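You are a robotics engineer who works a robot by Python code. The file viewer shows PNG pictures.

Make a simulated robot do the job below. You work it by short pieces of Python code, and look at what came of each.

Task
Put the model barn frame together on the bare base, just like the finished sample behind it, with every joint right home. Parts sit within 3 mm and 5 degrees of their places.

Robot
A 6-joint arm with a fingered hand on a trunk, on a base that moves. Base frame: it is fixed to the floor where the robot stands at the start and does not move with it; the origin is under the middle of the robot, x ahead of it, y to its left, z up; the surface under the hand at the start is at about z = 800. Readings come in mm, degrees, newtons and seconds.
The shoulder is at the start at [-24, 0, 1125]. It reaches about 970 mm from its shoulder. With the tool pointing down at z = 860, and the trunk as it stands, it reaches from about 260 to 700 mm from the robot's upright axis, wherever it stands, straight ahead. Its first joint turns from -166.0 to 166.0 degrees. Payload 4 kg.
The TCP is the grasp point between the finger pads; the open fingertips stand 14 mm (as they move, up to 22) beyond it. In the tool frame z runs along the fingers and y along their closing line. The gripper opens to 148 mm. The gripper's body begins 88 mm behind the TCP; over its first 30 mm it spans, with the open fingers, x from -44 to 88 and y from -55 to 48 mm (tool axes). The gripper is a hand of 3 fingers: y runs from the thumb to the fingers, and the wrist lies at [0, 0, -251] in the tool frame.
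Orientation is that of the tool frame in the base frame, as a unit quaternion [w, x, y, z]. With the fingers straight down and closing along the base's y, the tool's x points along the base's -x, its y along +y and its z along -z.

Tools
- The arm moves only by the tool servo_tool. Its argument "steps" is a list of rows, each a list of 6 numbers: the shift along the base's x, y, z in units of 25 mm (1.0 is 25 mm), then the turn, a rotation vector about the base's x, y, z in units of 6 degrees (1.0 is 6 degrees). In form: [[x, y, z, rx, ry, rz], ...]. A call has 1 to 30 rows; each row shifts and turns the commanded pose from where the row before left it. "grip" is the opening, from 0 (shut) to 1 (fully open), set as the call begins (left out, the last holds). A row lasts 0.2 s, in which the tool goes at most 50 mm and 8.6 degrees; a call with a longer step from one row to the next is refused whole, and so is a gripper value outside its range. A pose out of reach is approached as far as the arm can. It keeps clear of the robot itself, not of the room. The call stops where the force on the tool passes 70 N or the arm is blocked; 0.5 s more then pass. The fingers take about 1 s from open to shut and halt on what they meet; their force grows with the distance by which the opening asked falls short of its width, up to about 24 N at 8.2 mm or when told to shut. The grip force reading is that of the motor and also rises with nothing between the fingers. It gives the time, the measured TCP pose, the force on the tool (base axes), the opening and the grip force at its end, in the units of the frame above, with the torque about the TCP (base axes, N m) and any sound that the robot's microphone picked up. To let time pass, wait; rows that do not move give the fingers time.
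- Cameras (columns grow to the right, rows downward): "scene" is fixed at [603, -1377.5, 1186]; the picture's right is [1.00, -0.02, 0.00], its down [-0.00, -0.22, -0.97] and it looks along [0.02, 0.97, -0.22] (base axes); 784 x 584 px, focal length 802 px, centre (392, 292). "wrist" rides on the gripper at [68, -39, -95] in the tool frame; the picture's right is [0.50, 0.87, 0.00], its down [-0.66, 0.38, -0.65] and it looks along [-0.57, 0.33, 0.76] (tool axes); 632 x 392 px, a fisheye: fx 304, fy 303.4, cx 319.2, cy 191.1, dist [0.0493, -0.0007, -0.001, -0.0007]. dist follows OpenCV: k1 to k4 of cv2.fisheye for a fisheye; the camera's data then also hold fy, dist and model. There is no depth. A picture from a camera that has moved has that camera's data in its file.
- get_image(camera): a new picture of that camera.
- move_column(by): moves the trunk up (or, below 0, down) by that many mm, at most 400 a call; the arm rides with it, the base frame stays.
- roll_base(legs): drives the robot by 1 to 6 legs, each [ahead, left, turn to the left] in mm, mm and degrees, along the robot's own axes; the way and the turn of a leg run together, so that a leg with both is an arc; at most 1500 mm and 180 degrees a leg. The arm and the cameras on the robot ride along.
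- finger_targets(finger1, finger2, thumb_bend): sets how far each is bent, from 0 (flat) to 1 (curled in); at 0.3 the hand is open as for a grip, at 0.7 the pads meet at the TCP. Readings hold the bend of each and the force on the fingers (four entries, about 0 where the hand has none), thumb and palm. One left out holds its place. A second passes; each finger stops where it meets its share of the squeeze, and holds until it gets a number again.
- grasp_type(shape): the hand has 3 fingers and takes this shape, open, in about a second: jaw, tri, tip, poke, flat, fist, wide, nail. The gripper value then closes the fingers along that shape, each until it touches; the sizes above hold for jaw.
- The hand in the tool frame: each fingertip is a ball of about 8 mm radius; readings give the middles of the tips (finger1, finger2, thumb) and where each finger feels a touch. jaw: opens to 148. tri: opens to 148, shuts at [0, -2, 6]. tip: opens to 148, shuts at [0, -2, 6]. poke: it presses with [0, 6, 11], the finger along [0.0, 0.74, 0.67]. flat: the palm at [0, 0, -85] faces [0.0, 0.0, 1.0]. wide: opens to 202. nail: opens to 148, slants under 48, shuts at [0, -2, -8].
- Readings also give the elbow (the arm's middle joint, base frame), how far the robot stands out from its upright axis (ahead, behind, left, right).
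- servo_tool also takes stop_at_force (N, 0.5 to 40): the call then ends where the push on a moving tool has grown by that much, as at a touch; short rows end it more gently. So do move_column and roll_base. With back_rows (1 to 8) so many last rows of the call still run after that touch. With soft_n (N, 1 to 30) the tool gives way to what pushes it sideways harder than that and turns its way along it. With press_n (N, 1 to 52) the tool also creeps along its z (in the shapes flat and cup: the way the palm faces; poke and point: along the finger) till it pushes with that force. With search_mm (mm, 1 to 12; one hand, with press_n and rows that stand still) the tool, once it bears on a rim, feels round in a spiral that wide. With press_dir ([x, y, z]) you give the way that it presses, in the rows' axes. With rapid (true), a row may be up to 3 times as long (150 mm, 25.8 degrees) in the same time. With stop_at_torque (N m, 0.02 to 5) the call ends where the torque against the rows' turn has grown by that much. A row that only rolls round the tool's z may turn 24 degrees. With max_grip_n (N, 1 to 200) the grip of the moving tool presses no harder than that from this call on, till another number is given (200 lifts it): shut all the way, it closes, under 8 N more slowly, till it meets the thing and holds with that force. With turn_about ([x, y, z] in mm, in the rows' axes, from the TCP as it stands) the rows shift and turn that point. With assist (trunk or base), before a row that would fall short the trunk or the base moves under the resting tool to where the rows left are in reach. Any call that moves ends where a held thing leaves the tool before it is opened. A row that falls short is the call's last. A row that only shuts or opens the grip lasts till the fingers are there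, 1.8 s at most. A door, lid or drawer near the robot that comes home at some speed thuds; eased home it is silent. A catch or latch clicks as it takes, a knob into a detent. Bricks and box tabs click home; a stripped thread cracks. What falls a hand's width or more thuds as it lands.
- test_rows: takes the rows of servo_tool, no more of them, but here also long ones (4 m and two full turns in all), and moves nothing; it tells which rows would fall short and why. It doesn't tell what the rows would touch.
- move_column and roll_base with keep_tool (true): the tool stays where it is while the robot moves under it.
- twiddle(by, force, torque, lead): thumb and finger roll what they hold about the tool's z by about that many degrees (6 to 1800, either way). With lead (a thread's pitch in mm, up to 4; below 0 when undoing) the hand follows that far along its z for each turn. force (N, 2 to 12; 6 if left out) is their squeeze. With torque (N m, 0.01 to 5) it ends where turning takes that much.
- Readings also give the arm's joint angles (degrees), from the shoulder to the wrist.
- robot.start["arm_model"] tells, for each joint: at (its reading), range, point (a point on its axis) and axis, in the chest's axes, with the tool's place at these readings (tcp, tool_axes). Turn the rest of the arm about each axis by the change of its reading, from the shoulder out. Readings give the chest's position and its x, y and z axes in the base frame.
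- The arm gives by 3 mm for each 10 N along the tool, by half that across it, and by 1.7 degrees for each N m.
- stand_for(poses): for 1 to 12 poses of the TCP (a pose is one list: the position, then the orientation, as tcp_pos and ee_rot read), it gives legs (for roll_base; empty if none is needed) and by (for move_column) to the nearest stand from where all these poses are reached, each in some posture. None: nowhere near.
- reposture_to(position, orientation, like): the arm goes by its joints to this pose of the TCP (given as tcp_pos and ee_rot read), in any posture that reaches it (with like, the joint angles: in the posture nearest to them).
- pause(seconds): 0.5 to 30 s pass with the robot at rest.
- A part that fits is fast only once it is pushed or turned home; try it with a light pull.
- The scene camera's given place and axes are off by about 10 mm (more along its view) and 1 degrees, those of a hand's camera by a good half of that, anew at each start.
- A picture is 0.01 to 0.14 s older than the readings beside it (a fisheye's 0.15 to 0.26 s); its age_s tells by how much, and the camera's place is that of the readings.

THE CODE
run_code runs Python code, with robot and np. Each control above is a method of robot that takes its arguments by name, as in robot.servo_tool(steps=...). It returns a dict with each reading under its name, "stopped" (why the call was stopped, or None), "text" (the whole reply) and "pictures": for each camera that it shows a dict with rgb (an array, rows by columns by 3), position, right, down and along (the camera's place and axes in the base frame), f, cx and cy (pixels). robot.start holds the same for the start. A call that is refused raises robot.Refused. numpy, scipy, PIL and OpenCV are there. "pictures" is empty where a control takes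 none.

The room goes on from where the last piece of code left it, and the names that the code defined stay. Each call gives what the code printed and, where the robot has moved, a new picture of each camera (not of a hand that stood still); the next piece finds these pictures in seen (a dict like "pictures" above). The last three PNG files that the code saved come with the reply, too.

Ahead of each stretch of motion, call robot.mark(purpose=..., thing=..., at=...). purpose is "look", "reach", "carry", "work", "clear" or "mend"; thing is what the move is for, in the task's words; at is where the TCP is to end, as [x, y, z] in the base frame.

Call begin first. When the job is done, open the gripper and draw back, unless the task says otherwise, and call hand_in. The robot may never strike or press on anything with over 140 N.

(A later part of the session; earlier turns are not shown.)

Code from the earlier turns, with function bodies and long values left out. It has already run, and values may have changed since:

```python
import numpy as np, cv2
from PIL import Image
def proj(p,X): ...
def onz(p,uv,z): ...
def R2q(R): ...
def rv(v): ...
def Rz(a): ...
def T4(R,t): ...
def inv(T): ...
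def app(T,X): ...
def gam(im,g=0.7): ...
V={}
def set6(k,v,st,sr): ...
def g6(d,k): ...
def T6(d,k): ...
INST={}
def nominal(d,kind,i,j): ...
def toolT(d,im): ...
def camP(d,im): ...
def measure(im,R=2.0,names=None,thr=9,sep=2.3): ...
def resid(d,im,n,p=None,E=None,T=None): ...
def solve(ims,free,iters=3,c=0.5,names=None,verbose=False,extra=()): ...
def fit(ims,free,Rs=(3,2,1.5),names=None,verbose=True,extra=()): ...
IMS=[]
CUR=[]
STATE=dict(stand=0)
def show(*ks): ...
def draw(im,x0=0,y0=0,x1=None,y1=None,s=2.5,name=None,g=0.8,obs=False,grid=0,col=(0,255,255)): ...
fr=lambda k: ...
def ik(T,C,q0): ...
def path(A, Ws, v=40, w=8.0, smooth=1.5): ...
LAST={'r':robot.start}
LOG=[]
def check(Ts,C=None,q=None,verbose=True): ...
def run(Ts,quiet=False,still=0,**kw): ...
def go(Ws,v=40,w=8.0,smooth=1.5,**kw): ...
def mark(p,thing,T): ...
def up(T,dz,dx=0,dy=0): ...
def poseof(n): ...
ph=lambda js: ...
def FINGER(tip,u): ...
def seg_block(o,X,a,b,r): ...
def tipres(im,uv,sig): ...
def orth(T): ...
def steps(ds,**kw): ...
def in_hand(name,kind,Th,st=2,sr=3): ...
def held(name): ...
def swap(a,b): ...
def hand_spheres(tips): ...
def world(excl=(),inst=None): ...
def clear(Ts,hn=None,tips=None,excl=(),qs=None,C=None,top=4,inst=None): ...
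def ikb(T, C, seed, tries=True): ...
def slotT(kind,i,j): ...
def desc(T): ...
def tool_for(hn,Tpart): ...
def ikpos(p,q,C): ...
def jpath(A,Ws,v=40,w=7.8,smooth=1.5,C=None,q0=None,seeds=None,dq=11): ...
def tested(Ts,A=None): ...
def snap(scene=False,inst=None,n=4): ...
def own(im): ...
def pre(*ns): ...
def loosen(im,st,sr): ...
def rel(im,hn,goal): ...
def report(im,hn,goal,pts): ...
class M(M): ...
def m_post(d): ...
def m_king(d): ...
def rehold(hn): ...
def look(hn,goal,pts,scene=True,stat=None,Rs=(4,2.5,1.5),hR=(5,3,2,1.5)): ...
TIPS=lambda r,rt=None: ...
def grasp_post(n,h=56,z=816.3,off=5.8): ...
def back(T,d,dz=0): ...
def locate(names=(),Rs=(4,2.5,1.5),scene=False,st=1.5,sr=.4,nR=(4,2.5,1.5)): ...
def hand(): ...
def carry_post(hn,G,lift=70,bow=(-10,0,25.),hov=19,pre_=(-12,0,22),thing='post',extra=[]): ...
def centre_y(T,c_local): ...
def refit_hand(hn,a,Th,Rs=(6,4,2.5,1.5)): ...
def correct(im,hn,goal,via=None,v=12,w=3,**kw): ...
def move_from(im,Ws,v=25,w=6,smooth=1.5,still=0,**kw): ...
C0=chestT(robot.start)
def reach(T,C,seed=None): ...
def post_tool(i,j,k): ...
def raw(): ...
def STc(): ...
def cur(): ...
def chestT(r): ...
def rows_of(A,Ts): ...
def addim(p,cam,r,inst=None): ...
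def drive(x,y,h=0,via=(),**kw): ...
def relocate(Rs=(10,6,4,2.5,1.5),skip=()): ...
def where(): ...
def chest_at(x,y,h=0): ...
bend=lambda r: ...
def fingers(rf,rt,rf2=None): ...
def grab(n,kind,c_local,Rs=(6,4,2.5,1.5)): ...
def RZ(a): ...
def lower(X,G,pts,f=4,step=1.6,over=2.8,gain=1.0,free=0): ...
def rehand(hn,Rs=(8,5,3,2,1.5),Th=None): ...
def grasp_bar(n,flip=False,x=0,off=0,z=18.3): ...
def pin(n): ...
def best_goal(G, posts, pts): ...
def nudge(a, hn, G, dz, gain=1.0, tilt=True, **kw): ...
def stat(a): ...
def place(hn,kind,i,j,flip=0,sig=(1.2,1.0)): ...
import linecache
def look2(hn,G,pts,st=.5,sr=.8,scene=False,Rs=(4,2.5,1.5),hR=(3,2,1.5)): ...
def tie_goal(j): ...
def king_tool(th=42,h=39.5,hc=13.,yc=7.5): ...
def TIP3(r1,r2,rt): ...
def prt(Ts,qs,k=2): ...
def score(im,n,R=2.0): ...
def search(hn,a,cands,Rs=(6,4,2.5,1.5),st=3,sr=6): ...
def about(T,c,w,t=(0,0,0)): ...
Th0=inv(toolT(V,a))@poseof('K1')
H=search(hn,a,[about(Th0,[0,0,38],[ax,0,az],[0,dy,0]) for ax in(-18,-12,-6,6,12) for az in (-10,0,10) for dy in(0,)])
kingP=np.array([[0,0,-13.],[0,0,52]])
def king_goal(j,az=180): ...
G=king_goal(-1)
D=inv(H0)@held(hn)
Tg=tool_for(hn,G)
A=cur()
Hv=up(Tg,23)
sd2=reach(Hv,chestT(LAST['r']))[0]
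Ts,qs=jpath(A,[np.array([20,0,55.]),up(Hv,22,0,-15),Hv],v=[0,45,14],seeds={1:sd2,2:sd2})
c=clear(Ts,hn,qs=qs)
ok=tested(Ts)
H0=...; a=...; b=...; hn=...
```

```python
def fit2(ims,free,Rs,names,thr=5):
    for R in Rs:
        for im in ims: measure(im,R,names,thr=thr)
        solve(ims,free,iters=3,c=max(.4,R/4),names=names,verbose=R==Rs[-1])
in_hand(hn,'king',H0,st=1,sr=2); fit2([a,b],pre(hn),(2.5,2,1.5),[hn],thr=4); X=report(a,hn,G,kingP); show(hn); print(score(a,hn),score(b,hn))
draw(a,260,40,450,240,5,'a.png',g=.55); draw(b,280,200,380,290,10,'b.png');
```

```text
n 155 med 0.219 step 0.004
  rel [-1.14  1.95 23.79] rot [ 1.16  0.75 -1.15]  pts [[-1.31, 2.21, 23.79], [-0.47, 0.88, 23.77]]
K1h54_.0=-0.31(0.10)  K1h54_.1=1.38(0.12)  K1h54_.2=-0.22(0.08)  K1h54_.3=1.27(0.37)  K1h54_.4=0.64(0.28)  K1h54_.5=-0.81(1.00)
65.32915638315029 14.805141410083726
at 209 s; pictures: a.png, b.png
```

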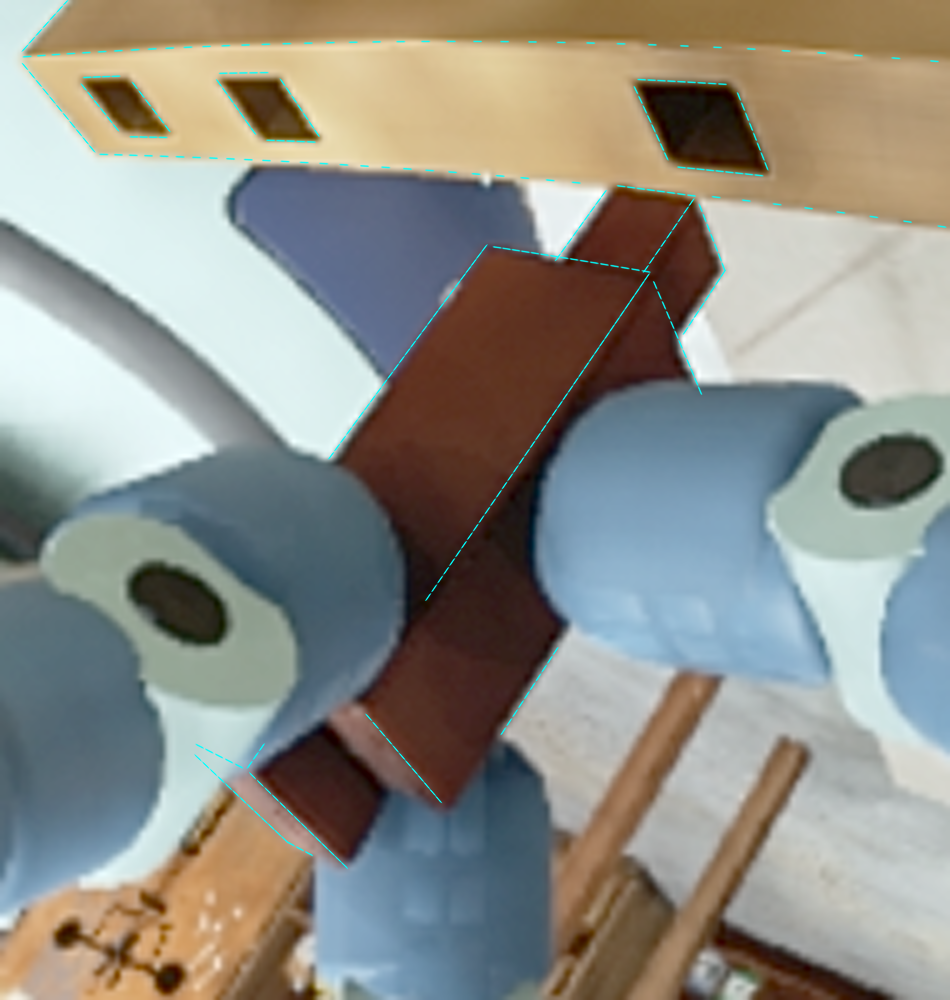

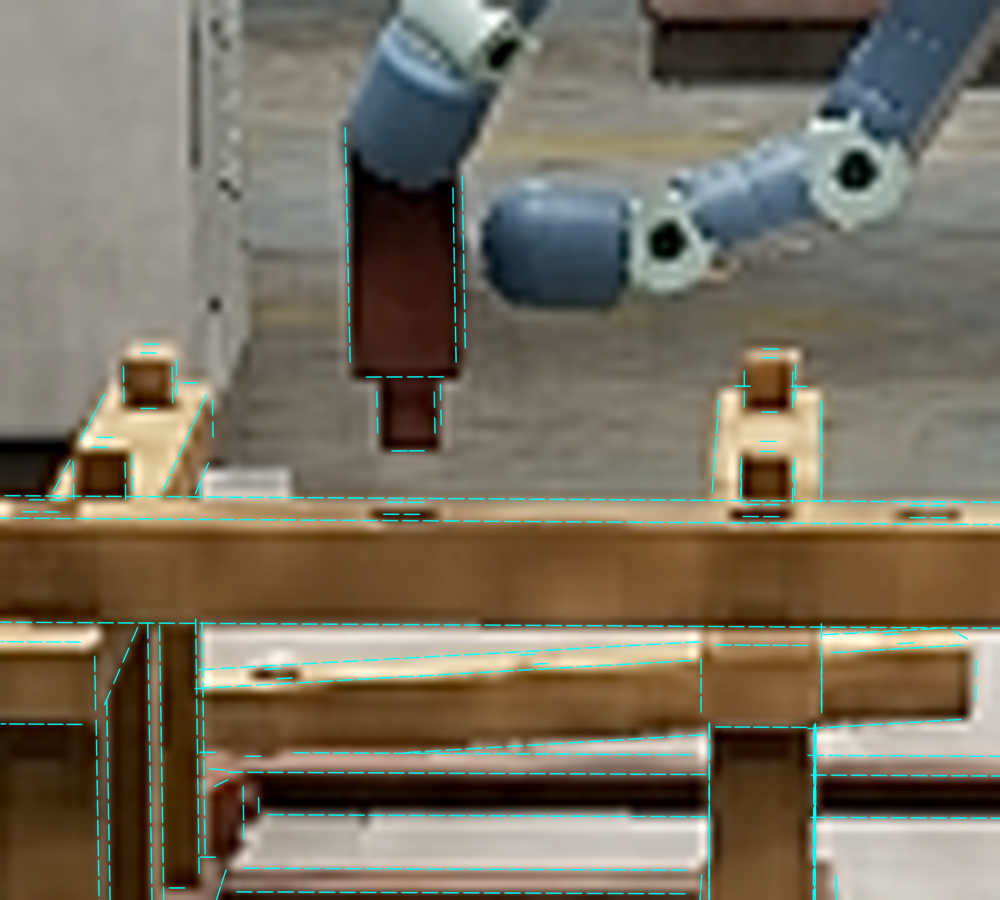

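```python
def look3(hn,G,pts,st=.6,sr=1.2,Rs=(4,2.5,1.5),hR=(2.5,2,1.5),thr=4,scene=True):
    H=held(hn); hn=rehold(hn); in_hand(hn,INST[hn][0],H,st=st,sr=sr); a,b=snap(True); loosen(a,1.5,.4)
    fit([a],own(a),Rs=Rs,names=[n for n in CUR if n!=hn]); fit2([a]+([b] if scene else []),pre(hn),hR,[hn],thr); X=report(a,hn,G,pts)
    print('  moved in hand',desc(inv(H)@held(hn)),'im',g6(V,'im%d'%a['id']).round(2)); return hn,a,b,X
r=nudge(a,hn,G,15.5,gain=.9); hn,a,b,X=look3(hn,G,kingP); stat(a); hand()
draw(a,260,20,450,220,5,'a.png',g=.55); draw(b,280,200,380,290,10,'b.png');
```

```text
t 210.0 stop None tcp [509.2, -52.5, 996.3] F [0.6, -0.4, 0.4] Tq [0.01, 0.06, 0.01] grip 11.0 8.0
n 336 med 0.287 step 0.029
n 143 med 0.202 step 0.02
  rel [ 0.19 -0.33 15.94] rot [ 0.51  0.48 -0.34]  pts [[0.08, -0.21, 15.94], [0.63, -0.79, 15.94]]
  moved in hand [ 0.3   0.42 -0.14] rot [-0.29  0.19 -1.21] im [-0.44 -1.03 -1.17 -0.94 -0.47 -0.14]
  cmd [-0.7   1.18 -8.29] [1.03 0.71 1.04] err [-0.32  1.62  0.53] [-0.68 -0.23  0.98] [-28.3, 34.7, 0.0, 93.5, 3.7, 92.5, 79.8]
  bend [0.64, 0.62, 0.67] forces [0.0, 8.2, 0.0, 0.1, 8.4, 0.0] tips [[17.2, 9.4, 6.2], [-15.4, 13.0, 10.1], [0.4, -11.3, 3.9]] touch [None, [-13.0, 8.8, 8.8], [-2.7, -6.0, 6.0]]
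at 210 s; pictures: scene, wrist, a.png, b.png
```

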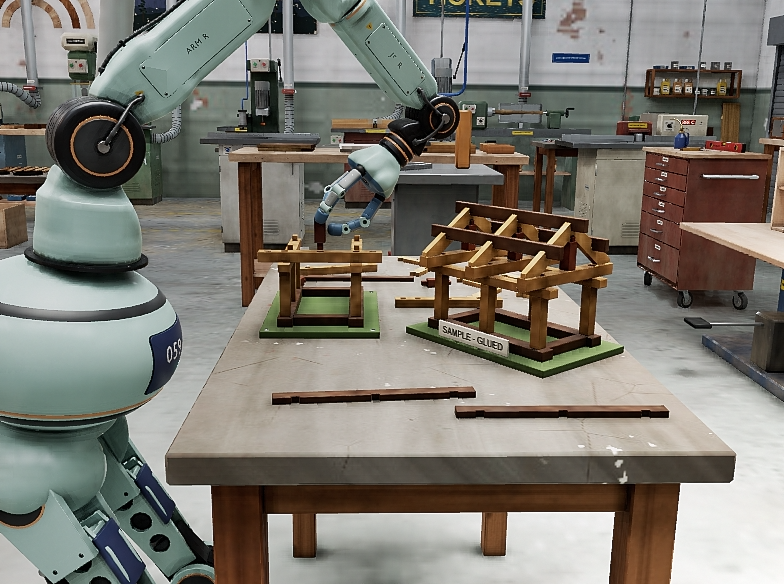

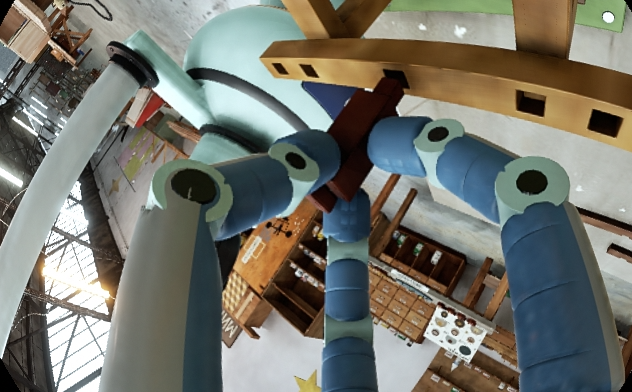

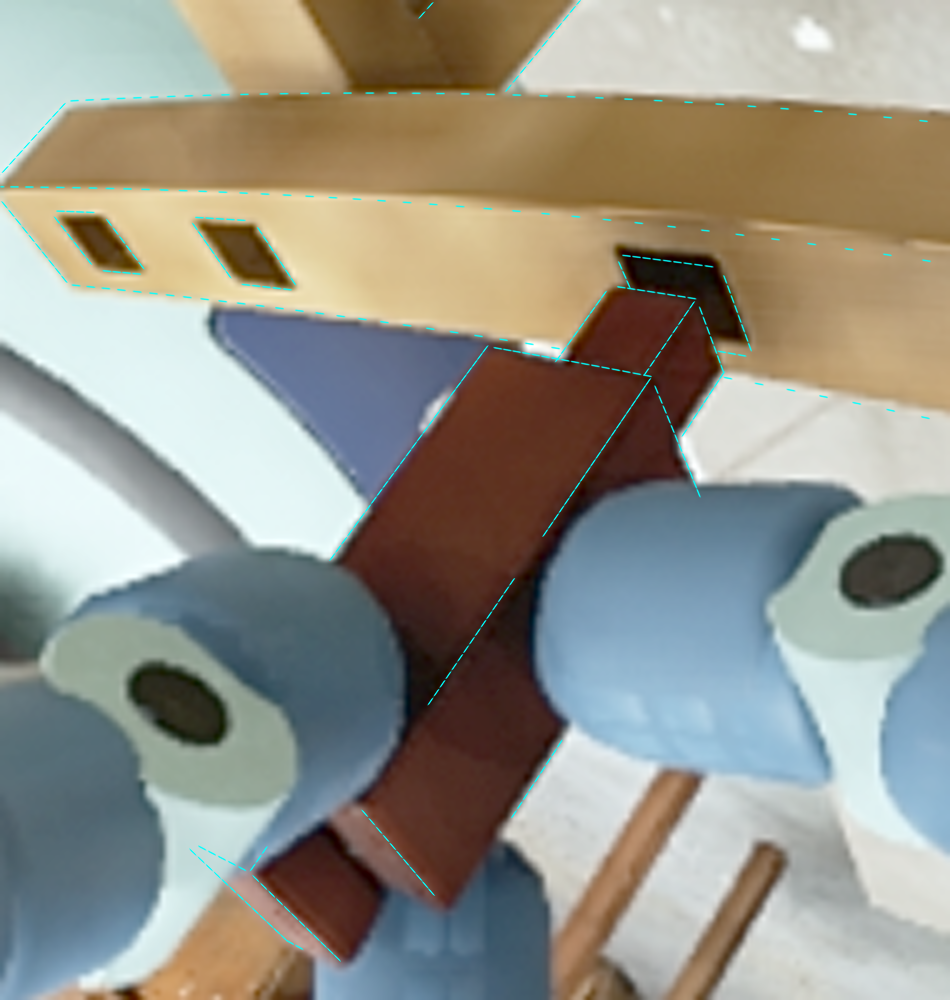

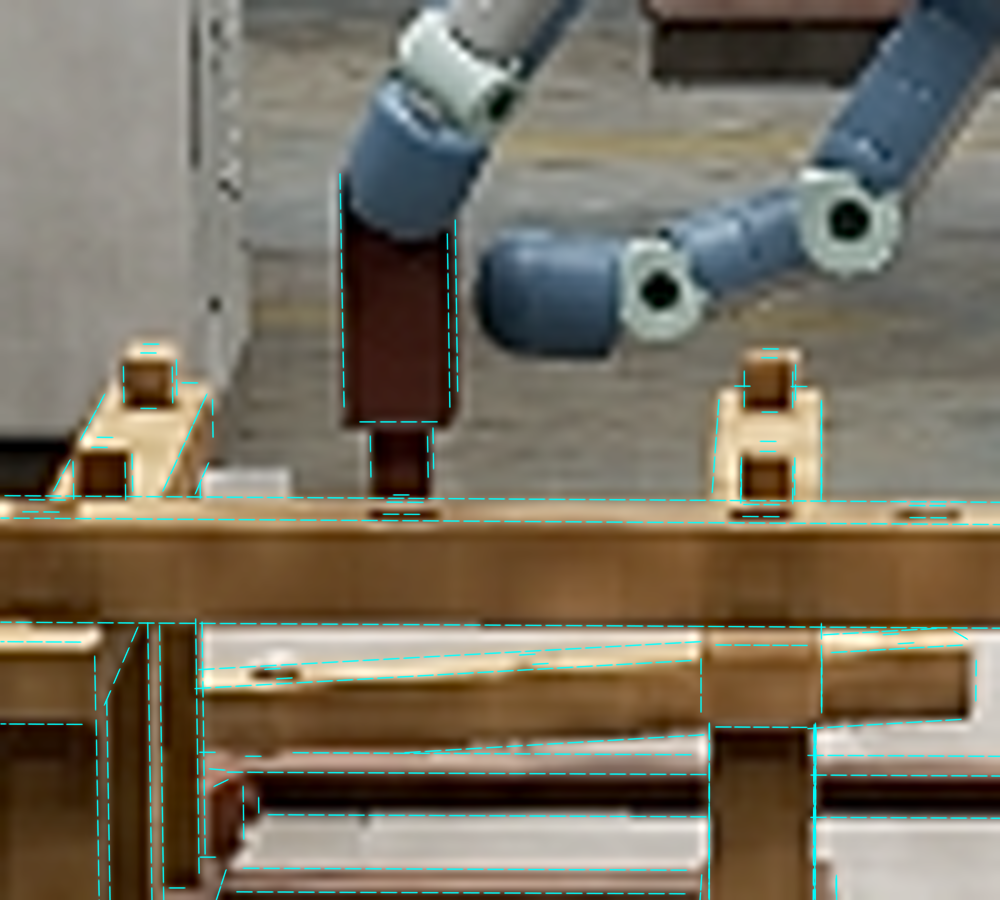

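```python
def imscore(im,names,R=2.0):
    measure(im,R,names); s=0
    for n in names:
        o=im['obs'].get(n)
        if o is not None: r=resid(V,im,n); s+=float((o['w']*np.exp(-(r/0.5)**2)).sum())
    return s
def fitcam(a,names,prev=None,Rs=(4,2.5,1.5),n=5,st=1.5,sr=.3):
    k='im%d'%a['id']; rng=np.random.default_rng(0); starts=[np.zeros(6)]
    if prev is not None: starts.append(g6(V,'im%d'%prev['id']))
    while len(starts)<n: starts.append(starts[1 if prev is not None else 0]+np.r_[rng.normal(0,.9,3),0,0,0])
    res=[]
    for s in starts:
        loosen(a,st,sr)
        for i in range(6): V[f'{k}.{i}']=s[i]
        fit([a],lambda q:q in(k+'.0',k+'.1',k+'.2'),Rs=Rs[:1],names=names,verbose=False)
        fit([a],own(a),Rs=Rs[1:],names=names,verbose=False); res.append((imscore(a,names),g6(V,k)))
    res.sort(key=lambda t:-t[0])
    for i in range(6): V[f'{k}.{i}']=res[0][1][i]
    fit([a],own(a),Rs=(1.5,),names=names); print('  cam scores',[round(t[0]) for t in res],g6(V,k).round(2))
def lastwrist(a=None):
    L=[m for m in IMS if m['cam']=='wrist' and 'obs' in m and m is not a and m['stand']==STATE['stand']]; return L[-1] if L else None
def look3(hn,G,pts,st=.6,sr=1.2,Rs=(4,2.5,1.5),hR=(2.5,2,1.5),thr=4,scene=True,n=4):
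    H=held(hn); hn=rehold(hn); in_hand(hn,INST[hn][0],H,st=st,sr=sr); pv=lastwrist(); a,b=snap(True)
    fitcam(a,[m for m in CUR if m!=hn],pv,Rs,n); fit2([a]+([b] if scene else []),pre(hn),hR,[hn],thr); X=report(a,hn,G,pts)
    print('  moved in hand',desc(inv(H)@held(hn))); return hn,a,b,X
pv=lastwrist(a); print(g6(V,'im%d'%pv['id']))
fitcam(a,[m for m in CUR if m!=hn],pv)
in_hand(hn,'king',held('K1h54_'),st=.5,sr=1); fit2([a,b],pre(hn),(2.5,2,1.5),[hn],thr=4); X=report(a,hn,G,kingP); show(hn)
draw(a,260,20,450,220,5,'a.png',g=.55); draw(b,280,200,380,290,10,'b.png');
```

```text
[-1.68  0.38 -0.24  0.02  0.1   0.05]
n 473 med 0.276 step 0.005
  cam scores [294, 291, 291, 291, 291] [-1.34  0.37 -0.9  -0.13 -0.06  0.29]
n 151 med 0.218 step 0.007
  rel [ 0.14  0.83 16.04] rot [ 0.35  0.45 -0.96]  pts [[0.04, 0.91, 16.05], [0.55, 0.51, 16.04]]
K1h55_.0=0.22(0.11)  K1h55_.1=0.31(0.13)  K1h55_.2=-0.11(0.08)  K1h55_.3=-0.14(0.41)  K1h55_.4=0.12(0.30)  K1h55_.5=-0.87(0.81)
at 210 s; pictures: a.png, b.png
```

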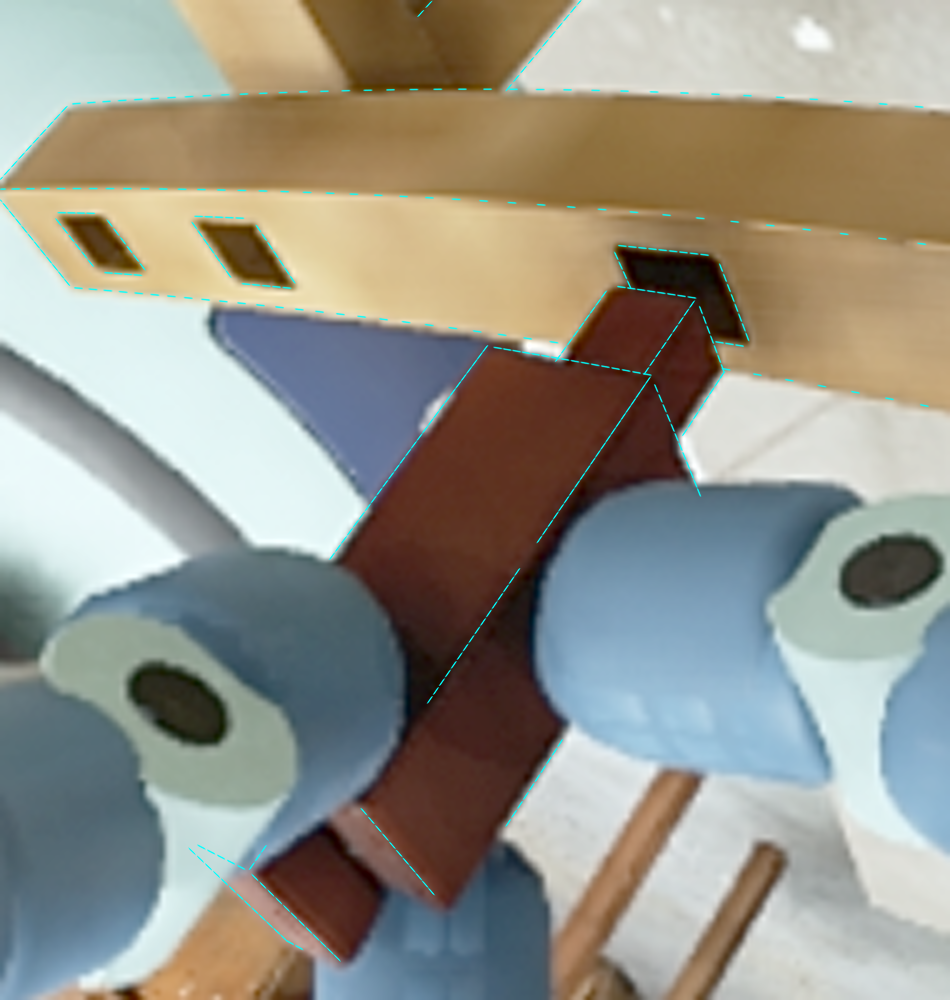

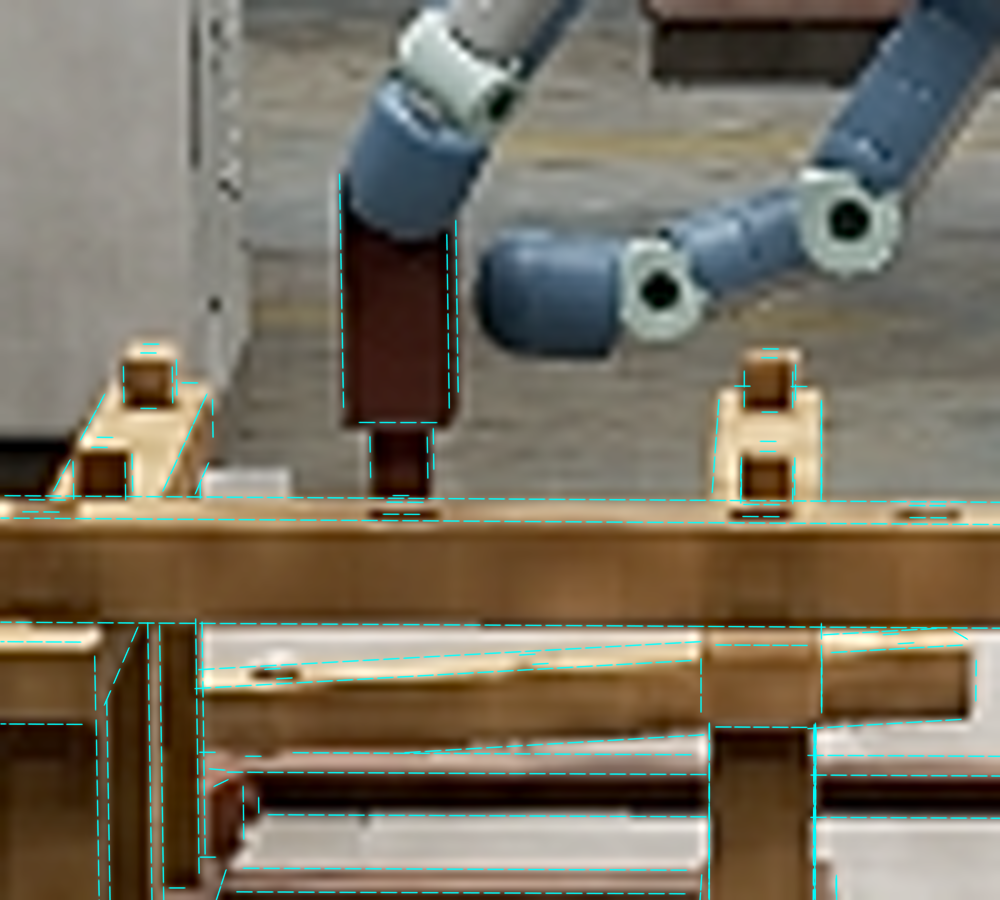

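```python
mark('work','king post',tool_for(hn,G))
r=lower(X,G,kingP,f=3,step=1.6,over=1.5)
hn,a,b,X=look3(hn,G,kingP,st=1.5,sr=3,hR=(4,2.5,1.5)); hand()
draw(a,260,20,450,220,5,'a.png',g=.55); draw(b,280,200,380,290,10,'b.png');
```

```text
t 213.0 stop stopped in row 12: the force on the tool changed by as much as was asked; the commanded pose now lies on the row's line, as far along as the tool got tcp [509.0, -50.3, 979.2] F [1.8, 0.3, 2.1] Tq [0.0, -0.02, 0.0] grip 10.7 8.2
n 457 med 0.231 step 0.001
  cam scores [284, 284, 284, 276] [-1.77  1.24 -0.82  0.11  0.08 -0.03]
n 99 med 0.217 step 0.414
  rel [ 0.97  0.52 -0.09] rot [ 0.48 -0.47 -1.49]  pts [[1.08, 0.62, -0.09], [0.54, 0.09, -0.09]]
  moved in hand [0.39 0.59 0.16] rot [ 0.53 -0.79 -0.54]
  bend [0.64, 0.62, 0.67] forces [0.1, 8.3, 0.0, 0.0, 8.3, 0.0] tips [[17.2, 9.4, 6.2], [-15.4, 13.0, 10.1], [0.1, -9.7, 4.3]] touch [None, [-13.0, 8.9, 9.2], [-2.6, -6.2, 5.7]]
at 213 s; pictures: scene, wrist, a.png, b.png
```

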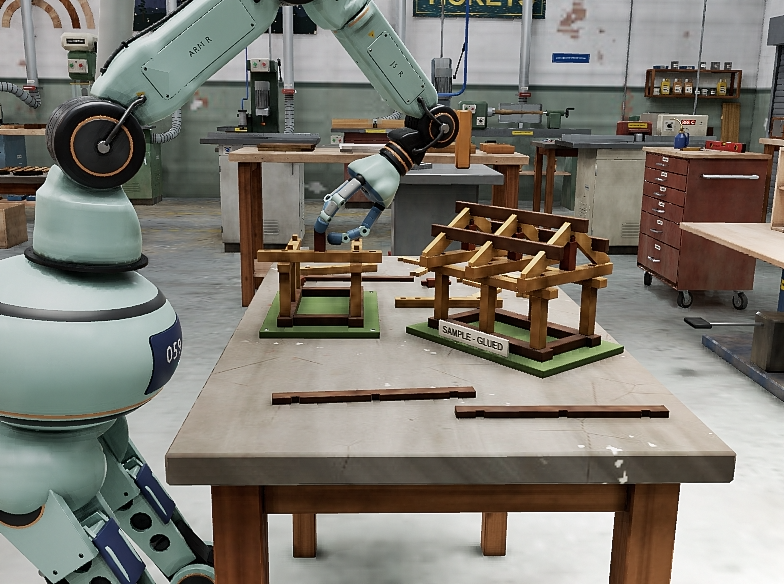

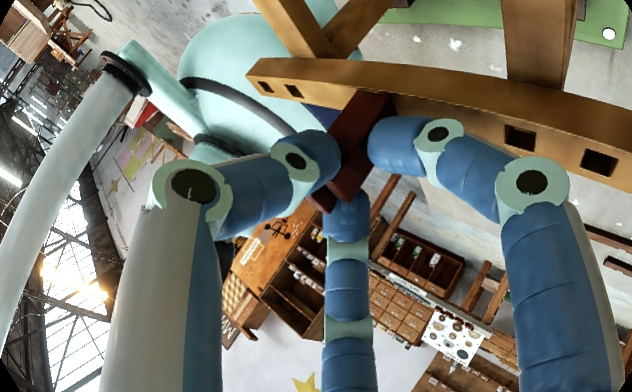

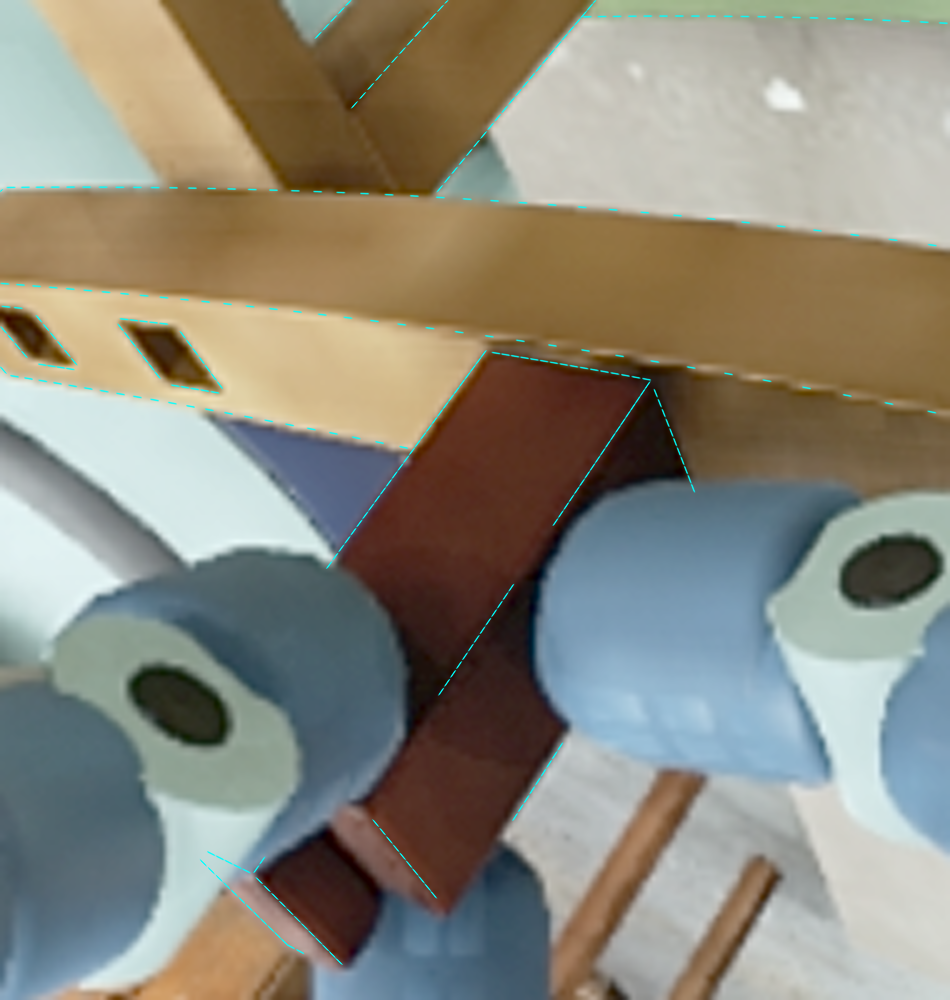

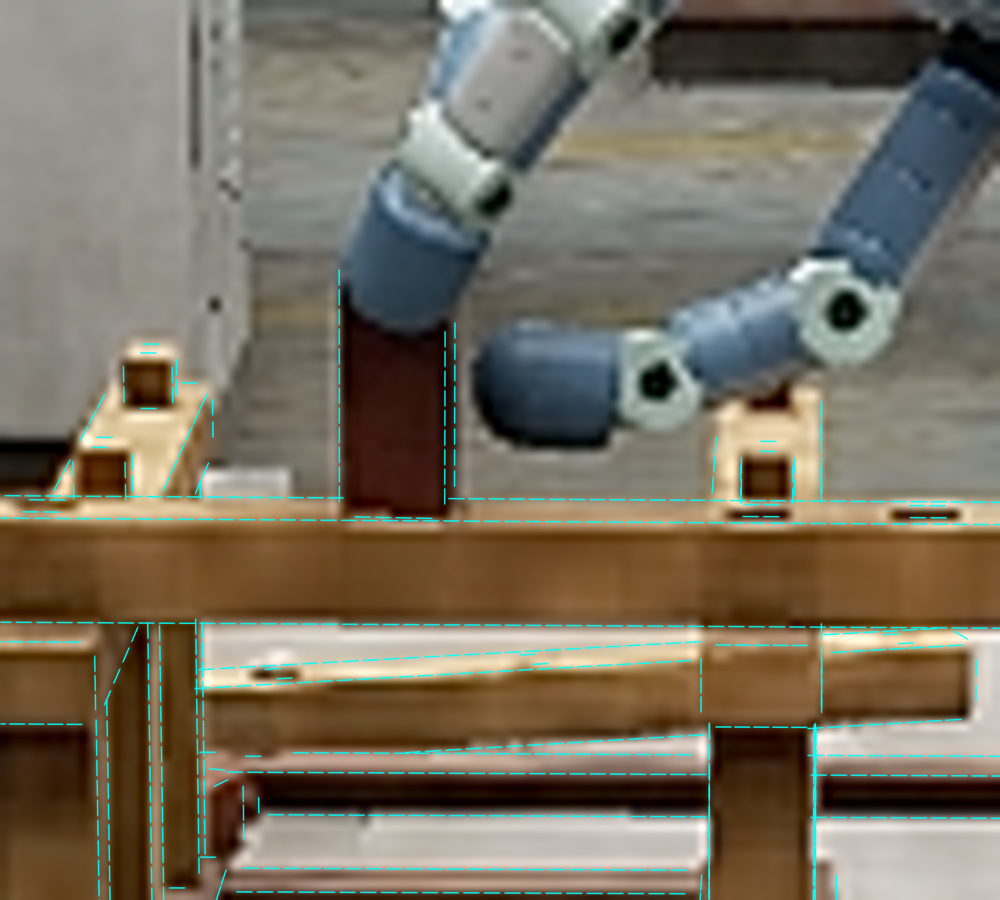

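```python
mark('clear','king post',up(cur(),40,15))
r=fingers(17.5,26,27)
def place2(hn,kind,i,j,flip=False,sig=(1.0,1.0)):
    n=f'B{kind}{i}{j}'; set6(n,np.zeros(6),*sig); F=RZ(180 if flip else 0)
    INST[n]=(kind,lambda d,im=None: INST['base'][1](d)@nominal(d,kind,i,j)@T6(d,n)@F); swap(hn,n); return n
def settled(ns,scene=True):
    pv=lastwrist(); a,b=snap(True); fitcam(a,[m for m in CUR if m not in ns],pv,n=3); fit2([a]+([b] if scene else []),pre(*ns),(3,2,1.5),list(ns),thr=5); show(*ns); return a,b
n=place2(hn,'king',0,-1); a,b=settled([n,'Btie0-1']); draw(a,260,20,450,220,5,'a.png',g=.55)
def raft_tool(z0=43,yt=-11.,al=-120):
    R=np.array([[1,0,0],[0,0,-1],[0,1,0.]]).T   # x=X, y=-Z, z=+Y
    return T4(R,[0,yt,z0])@RZ(al)
Rk=raft_tool(); print(np.linalg.det(Rk[:3,:3]))
for st in ((226,300),(215,250),(226,230)):
    C=chest_at(*st); print('stand',st)
    for n_ in('R1','R2','R3'): print(' ',n_,reach(poseof(n_)@Rk,C))
    for j in(-1,0,1): print('  raft',j,reach(slotT('raft',0,j)@RZ(180)@Rk,C),reach(up(slotT('raft',0,j)@RZ(180)@Rk,50),C))
    for al in (0,-120):
        K_=king_tool(42,38,13.5)@RZ(al)
        print('  king al',al,[reach(poseof(n_)@K_,C) for n_ in('K2','K3')],[reach(slotT('king',0,j)@RZ(180)@K_,C) for j in(0,1)])
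```

```text
t 214.2 stop None tcp [508.9, -50.3, 978.9] F [0.0, -0.9, 0.0] Tq [0.02, -0.01, -0.02] grip 24.5 0.0
  bend [0.64, 0.59, 0.6] forces [0.0, 0.0, 0.1, 0.0, 0.0, 0.0] tips [[17.2, 9.4, 6.2], [-24.1, 13.8, 6.4], [0.5, -27.5, 5.4]] touch None
n 218 med 0.117 step 0.0
  cam scores [158, 158, 158] [-1.35  1.06 -0.14 -0.18  0.22 -0.05]
n 442 med 0.335 step 0.003
Btie0-1.0=-0.34(0.03)  Btie0-1.1=1.11(0.08)  Btie0-1.2=-0.10(0.04)  Btie0-1.3=-0.01(0.04)  Btie0-1.4=-0.01(0.04)  Btie0-1.5=-0.13(0.06)  Bking0-1.0=-0.32(0.29)  Bking0-1.1=0.59(0.29)  Bking0-1.2=-0.74(0.08)  Bking0-1.3=0.28(0.46)  Bking0-1.4=-0.25(0.44)  Bking0-1.5=-0.80(0.84)
1.0
stand (226, 300)
  R1 [[-21, 44, 0, 94, -5, 34, 77]]
  R2 [[4, 53, 0, 72, 1, 47, 54]]
  R3 []
  raft -1 [[18, 44, 0, 137, 71, -91, 68], [18, 44, 0, 137, -109, 91, -112]] [[18, 35, 0, 140, 70, -88, 63], [18, 35, 0, 140, -110, 88, -117]]
  raft 0 [[-2, 44, 0, 140, 90, -90, 71], [-1, 44, 0, 140, -90, 90, -109]] [[-2, 34, 0, 143, 90, -90, 65], [-2, 34, 0, 143, -90, 90, -115]]
  raft 1 [[-21, 44, 0, 137, -71, 90, -111], [-21, 44, 0, 137, 109, -90, 69]] [[-21, 35, 0, 140, -71, 92, -117], [-21, 35, 0, 140, 109, -92, 63]]
  king al 0 [[[-28, 40, 0, 137, -50, 42, 8]], [[-2, 74, 0, 37, -6, 103, -7]]] [[[27, 37, 0, 92, -18, 87, 159], [27, 37, 0, 92, 162, -87, -22]], [[16, 32, 0, 102, -12, 85, 167]]]
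  king al -120 [[[-28, 40, 0, 137, -50, 42, -112], [-28, 40, 0, 137, 130, -42, 67]], [[-2, 74, 0, 37, -6, 103, -127]]] [[[27, 37, 0, 92, -18, 87, 39], [27, 37, 0, 92, 162, -87, -142]], [[16, 32, 0, 102, -12, 85, 47]]]
stand (215, 250)
  R1 [[-26, 48, 0, 87, -5, 39, 81]]
  R2 [[-1, 55, 0, 69, 0, 48, 59]]
  R3 []
  raft -1 [[8, 44, 0, 137, 80, -90, 68], [8, 44, 0, 137, -100, 90, -112]] [[9, 34, 0, 140, 80, -89, 62], [9, 34, 0, 140, -100, 89, -118]]
  raft 0 [[-10, 44, 0, 137, -81, 90, -111], [-10, 44, 0, 137, 99, -90, 69]] [[-11, 34, 0, 140, -81, 91, -118], [-11, 34, 0, 140, 99, -91, 62]]
  raft 1 [[-28, 45, 0, 132, -64, 92, -116], [-28, 45, 0, 132, 116, -92, 64]] [[-28, 36, 0, 135, -64, 94, -121], [-28, 36, 0, 135, 116, -94, 59]]
  king al 0 [[[-34, 41, 0, 131, -40, 46, 3]], [[-6, 82, 0, 20, -4, 112, -4]]] [[[22, 36, 0, 95, -15, 87, 163]], [[11, 32, 0, 102, -8, 86, 171]]]
  king al -120 [[[-34, 41, 0, 131, -40, 46, -117], [-34, 41, 0, 131, 140, -46, 63]], [[-6, 82, 0, 20, -4, 112, -124]]] [[[22, 36, 0, 95, -15, 87, 43]], [[11, 32, 0, 102, -8, 86, 51]]]
stand (226, 230)
  R1 [[-28, 48, 0, 87, -6, 39, 84]]
  R2 [[-2, 53, 0, 73, 0, 47, 61]]
  R3 []
  raft -1 [[5, 44, 0, 139, 83, -91, 71], [5, 44, 0, 139, -97, 91, -109]] [[5, 34, 0, 142, 83, -90, 64], [5, 34, 0, 142, -97, 90, -116]]
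  raft 0 [[-14, 44, 0, 138, -77, 90, -110], [-14, 44, 0, 138, 103, -90, 70]] [[-15, 34, 0, 141, -77, 91, -116], [-15, 34, 0, 141, 103, -91, 64]]
  raft 1 [[-31, 45, 0, 131, -60, 92, -115], [-31, 45, 0, 131, 120, -92, 64]] [[-32, 36, 0, 134, -60, 95, -120], [-32, 36, 0, 134, 120, -95, 59]]
  king al 0 [[[-38, 41, 0, 130, -37, 47, 3]], [[-8, 77, 0, 31, -3, 106, -2]]] [[[20, 34, 0, 99, -14, 86, 164]], []]
  king al -120 [[[-38, 41, 0, 130, -37, 47, -117], [-38, 41, 0, 130, 143, -47, 63]], [[-8, 77, 0, 31, -3, 106, -122]]] [[[20, 34, 0, 99, -14, 86, 44]], [[9, 30, 0, 105, -7, 84, 53]]]
at 214 s; pictures: scene, wrist, a.png
```

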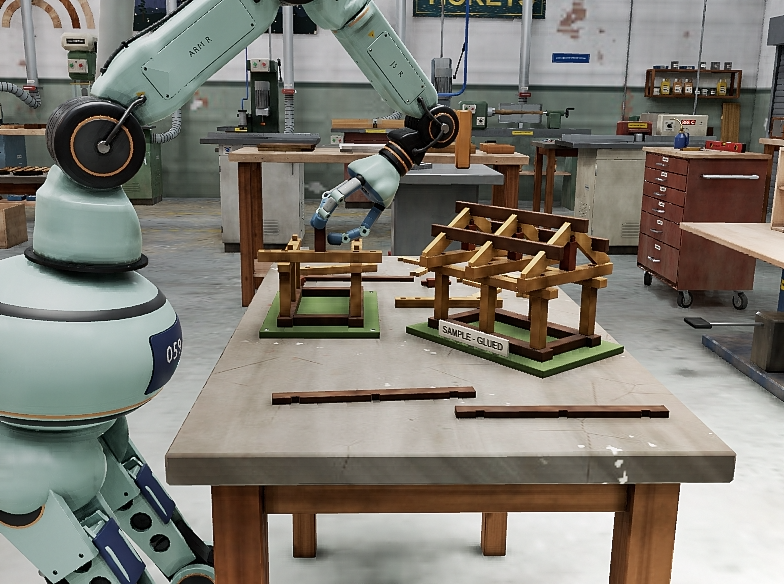

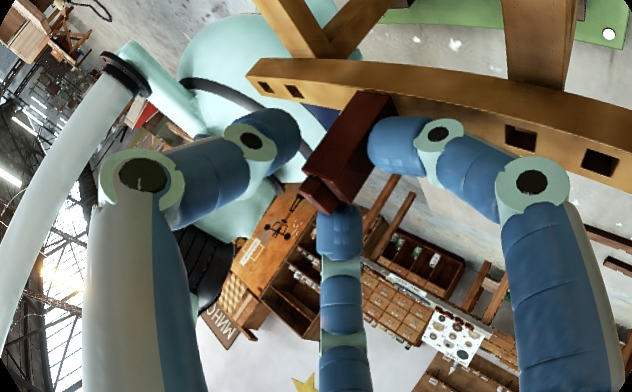

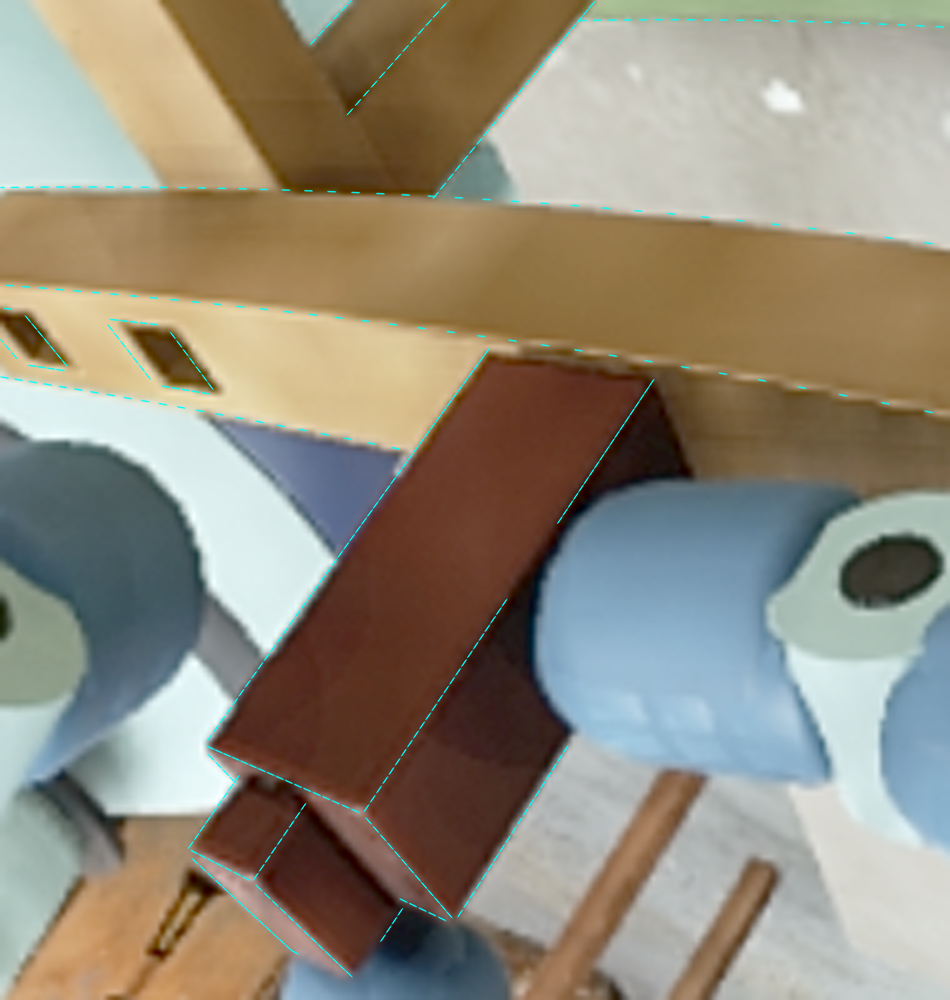

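```python
for i,v in enumerate([-.3,0,0,0,0,-.1]): V[f'Btie0-1.{i}']=v
pin('Bking0-1'); V['Bking0-1.0']=-.3; V['Bking0-1.1']=0
def rawpose(T): T=inv(STc())@T; return [float(x) for x in np.r_[T[:3,3],R2q(T[:3,:3])]]
T=poseof('R3')@Rk; print(desc(T))
for st in ((226,300),(240,300),(250,300)):
    C=chest_at(*st); q,e=ik(T,C,[0,80,0,20,0,70,60]); print(st,q.round(),e)
print(C0)
# the same relative pose from the present stand
x,y,h=where(); print(x,y,h)
Trel=T.copy(); Trel[1,3]+=y-300
print(robot.stand_for(poses=[rawpose(Trel)])['text'])
print(robot.test_rows(steps=rows_of(cur(),[up(cur(),60),up(Trel,250),Trel]))['text'])
for d in (-10,-20):
    print(d,robot.test_rows(steps=rows_of(cur(),[up(cur(),60),up(Trel,250,d-80),up(Trel,0,d)]))['text'])
print([ (r['time_s'],r['chest position'],r['chest axes'][0],r['trunk travel left (down, up)']) for r in LOG[::12]])
```

```text
[927.72 301.64 815.09] rot [173.08  49.44   0.  ]
(226, 300) [-0. 81.  0. 12. -0. 78. 58.] 3.0702699119362493
(240, 300) [-0. 73.  0. 30. -0. 70. 58.] 4.217268077443104e-13
(250, 300) [-0. 69.  0. 38. -0. 65. 58.] 5.084318057858773e-13
[[   0.99    0.      0.13  -55.  ]
 [   0.      1.      0.      0.7 ]
 [  -0.13    0.      0.99 1130.  ]
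 [   0.      0.      0.      1.  ]]
224.79981432996215 -245.17899572858767 0.20134315024138733
legs: [[150.0, 150.0, 0.0]]
by: -200.0
would fall short: row 2, 3 (row 2: the arm is stretched; short by 62.0 mm and 7.0 degrees; no clear posture reaches the last pose from here; it does with the base 100.0 mm ahead and 0.0 to the left; it does with the tool turned by [-3.0, -15.0, 0.0] degrees about the base axes; with assist the robot looks for a place from which the rows are in reach)
fingertips at the last pose, as now bent (base frame): [[948.0, -243.0, 812.0], [916.0, -269.0, 812.0], [915.0, -222.0, 811.0]]
-10 every row is in reach
fingertips at the last pose, as now bent (base frame): [[938.0, -243.0, 812.0], [906.0, -269.0, 812.0], [905.0, -222.0, 811.0]]
-20 every row is in reach
fingertips at the last pose, as now bent (base frame): [[928.0, -243.0, 812.0], [896.0, -269.0, 812.0], [895.0, -222.0, 811.0]]
[(7.2, [-54.9, 0.7, 1130.0], [0.9912, 0.0, -0.1323], [-275.0, 42.0]), (30.4, [-54.9, 0.7, 1130.0], [0.9912, 0.0, -0.1323], [-275.0, 42.0]), (59.0, [-55.1, 0.7, 1130.0], [0.9912, 0.0, -0.1321], [-275.0, 42.0]), (85.6, [148.8, 145.7, 1129.5], [0.9912, -0.0017, -0.1321], [-275.0, 42.0]), (113.7, [148.2, 145.2, 1129.0], [0.9912, -0.0017, -0.1322], [-275.0, 42.0]), (142.1, [170.6, -246.0, 1128.6], [0.9912, 0.0044, -0.1322], [-275.0, 42.0]), (165.4, [170.6, -246.0, 1128.6], [0.9912, 0.0044, -0.1322], [-275.0, 42.0]), (192.9, [170.6, -246.0, 1128.6], [0.9912, 0.0044, -0.1322], [-275.0, 42.0])]
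at 214 s; pictures: scene, wrist
```

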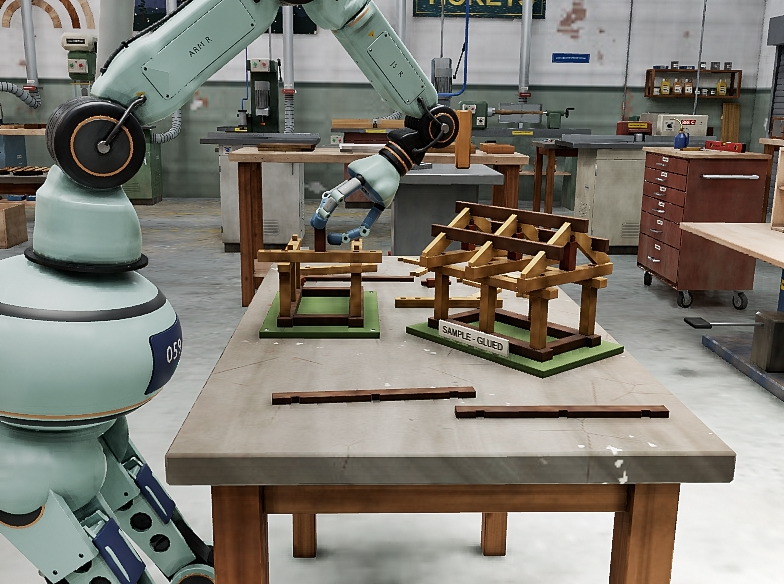

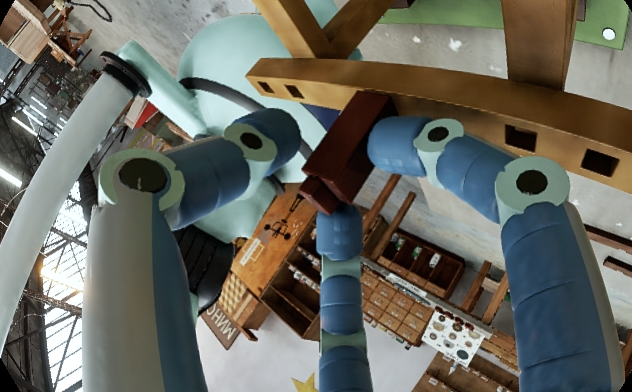

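```python
p=camP(V,b); xs=np.arange(60,520,.4); zs=np.arange(1050,420,-.6)
xs=np.arange(60,520,.6)
X_,Z_=np.meshgrid(xs,zs); uv=proj(p,np.stack([X_,np.full_like(X_,-245),Z_],-1)).astype(np.float32)
c=cv2.remap(gam(p['rgb'],.7),uv[...,0],uv[...,1],cv2.INTER_CUBIC)
for x in range(100,520,50):
    u=int((x-60)/.6); cv2.putText(c,str(x),(u-14,12),0,.4,(255,0,255),1)
    for z in range(450,1050,50):
        v=int((1050-z)/.6); cv2.drawMarker(c,(u,v),(255,0,255),0,7,1); cv2.putText(c,str(z),(2,v+4),0,.4,(255,0,255),1)
Image.fromarray(c).save('a.png')
print('table corners',onz(p,np.array([[166,456.],[735,452],[281,256]]),V['tz']))
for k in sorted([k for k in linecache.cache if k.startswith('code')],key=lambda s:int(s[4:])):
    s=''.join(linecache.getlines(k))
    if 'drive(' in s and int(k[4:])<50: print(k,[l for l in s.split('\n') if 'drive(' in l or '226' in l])
print([(r['time_s'],r['robot x, y, heading'],r['stands out']) for r in LOG[::10]])
```

```text
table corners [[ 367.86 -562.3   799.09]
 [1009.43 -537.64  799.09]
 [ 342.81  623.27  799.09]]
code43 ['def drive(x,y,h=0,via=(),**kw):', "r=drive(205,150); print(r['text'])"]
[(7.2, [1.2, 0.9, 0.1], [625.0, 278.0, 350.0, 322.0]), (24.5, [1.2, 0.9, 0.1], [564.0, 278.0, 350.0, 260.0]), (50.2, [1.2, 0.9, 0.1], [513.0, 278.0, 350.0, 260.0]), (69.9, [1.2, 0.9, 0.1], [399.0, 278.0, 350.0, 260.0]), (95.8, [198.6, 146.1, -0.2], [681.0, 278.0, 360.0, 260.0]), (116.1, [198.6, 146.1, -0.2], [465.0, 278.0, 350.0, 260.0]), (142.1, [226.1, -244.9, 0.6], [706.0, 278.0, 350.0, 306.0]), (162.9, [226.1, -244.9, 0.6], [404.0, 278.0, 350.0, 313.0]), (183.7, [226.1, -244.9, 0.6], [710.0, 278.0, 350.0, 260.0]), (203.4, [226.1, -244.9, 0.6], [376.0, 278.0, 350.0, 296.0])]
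at 214 s; pictures: a.png
```

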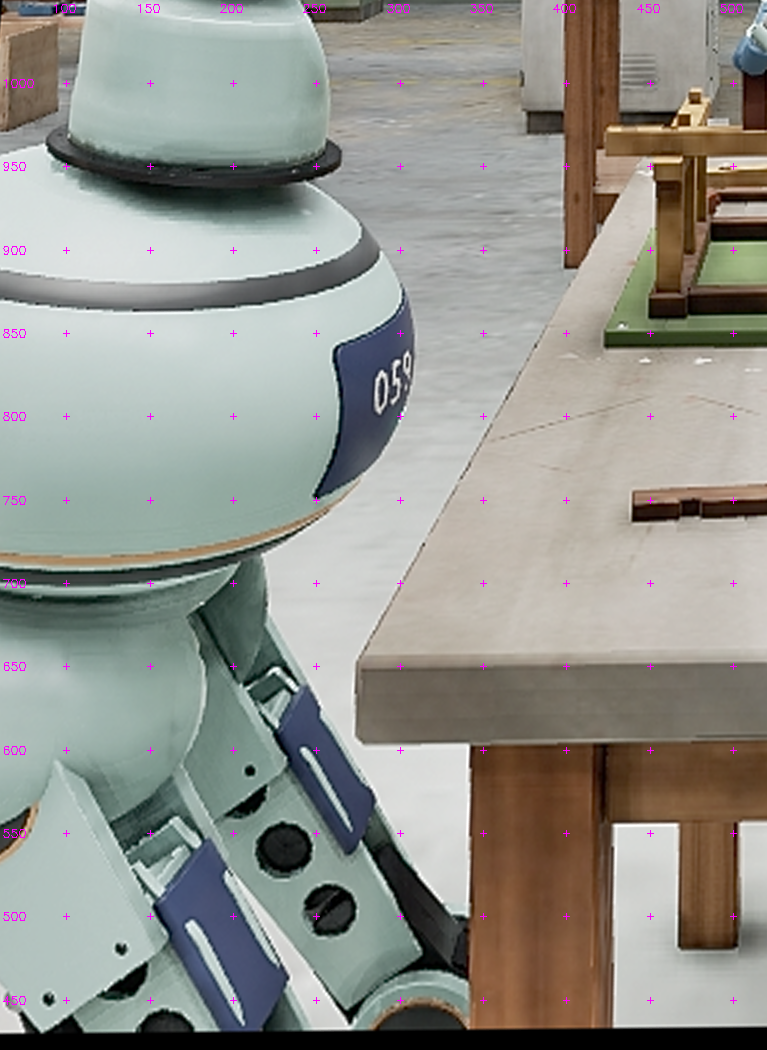

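```python
A=cur(); W=up(A,62,22,4); Ts=path(A,[up(A,25,10,2),W],v=[14,30]); qs,_=check(Ts); c=clear(Ts,qs=qs)
x,y,h=where(); tr=[up(W,0,(240-x)*s,(272-y)*s) for s in np.linspace(0,1,25)]; c2=clear(tr)
if c>1 and c2>20:
    mark('clear','king post',W); r=run(Ts)
    mark('reach','rafter pair',tr[-1]); r=drive(240,272); print(r['text'][-300:])
    a=relocate(); draw(a,name='a.png',s=2); print(where())
```

```text
rows 5 err 0.0 min [-28.  33.   0.  87.   4.  92.  80.] max [-28.  36.   0.  93.   4. 101.  80.] end [-28.  33.   0.  87.   4. 101.  80.] dq 3.0
  clear: Bking0-1-f22 -2.1 @0, Btie0-1-f11 11.2 @0, Bpost1-1-f11 22.7 @0, Bplate10-f11 30.5 @0
  clear: Bking0-1-f12 38.4 @0, Btie0-1-f11 69.3 @0, Bpost10-f11 76.4 @4, Bpost11-f11 76.8 @9
at 214 s; pictures: none, as the robot has not moved
```

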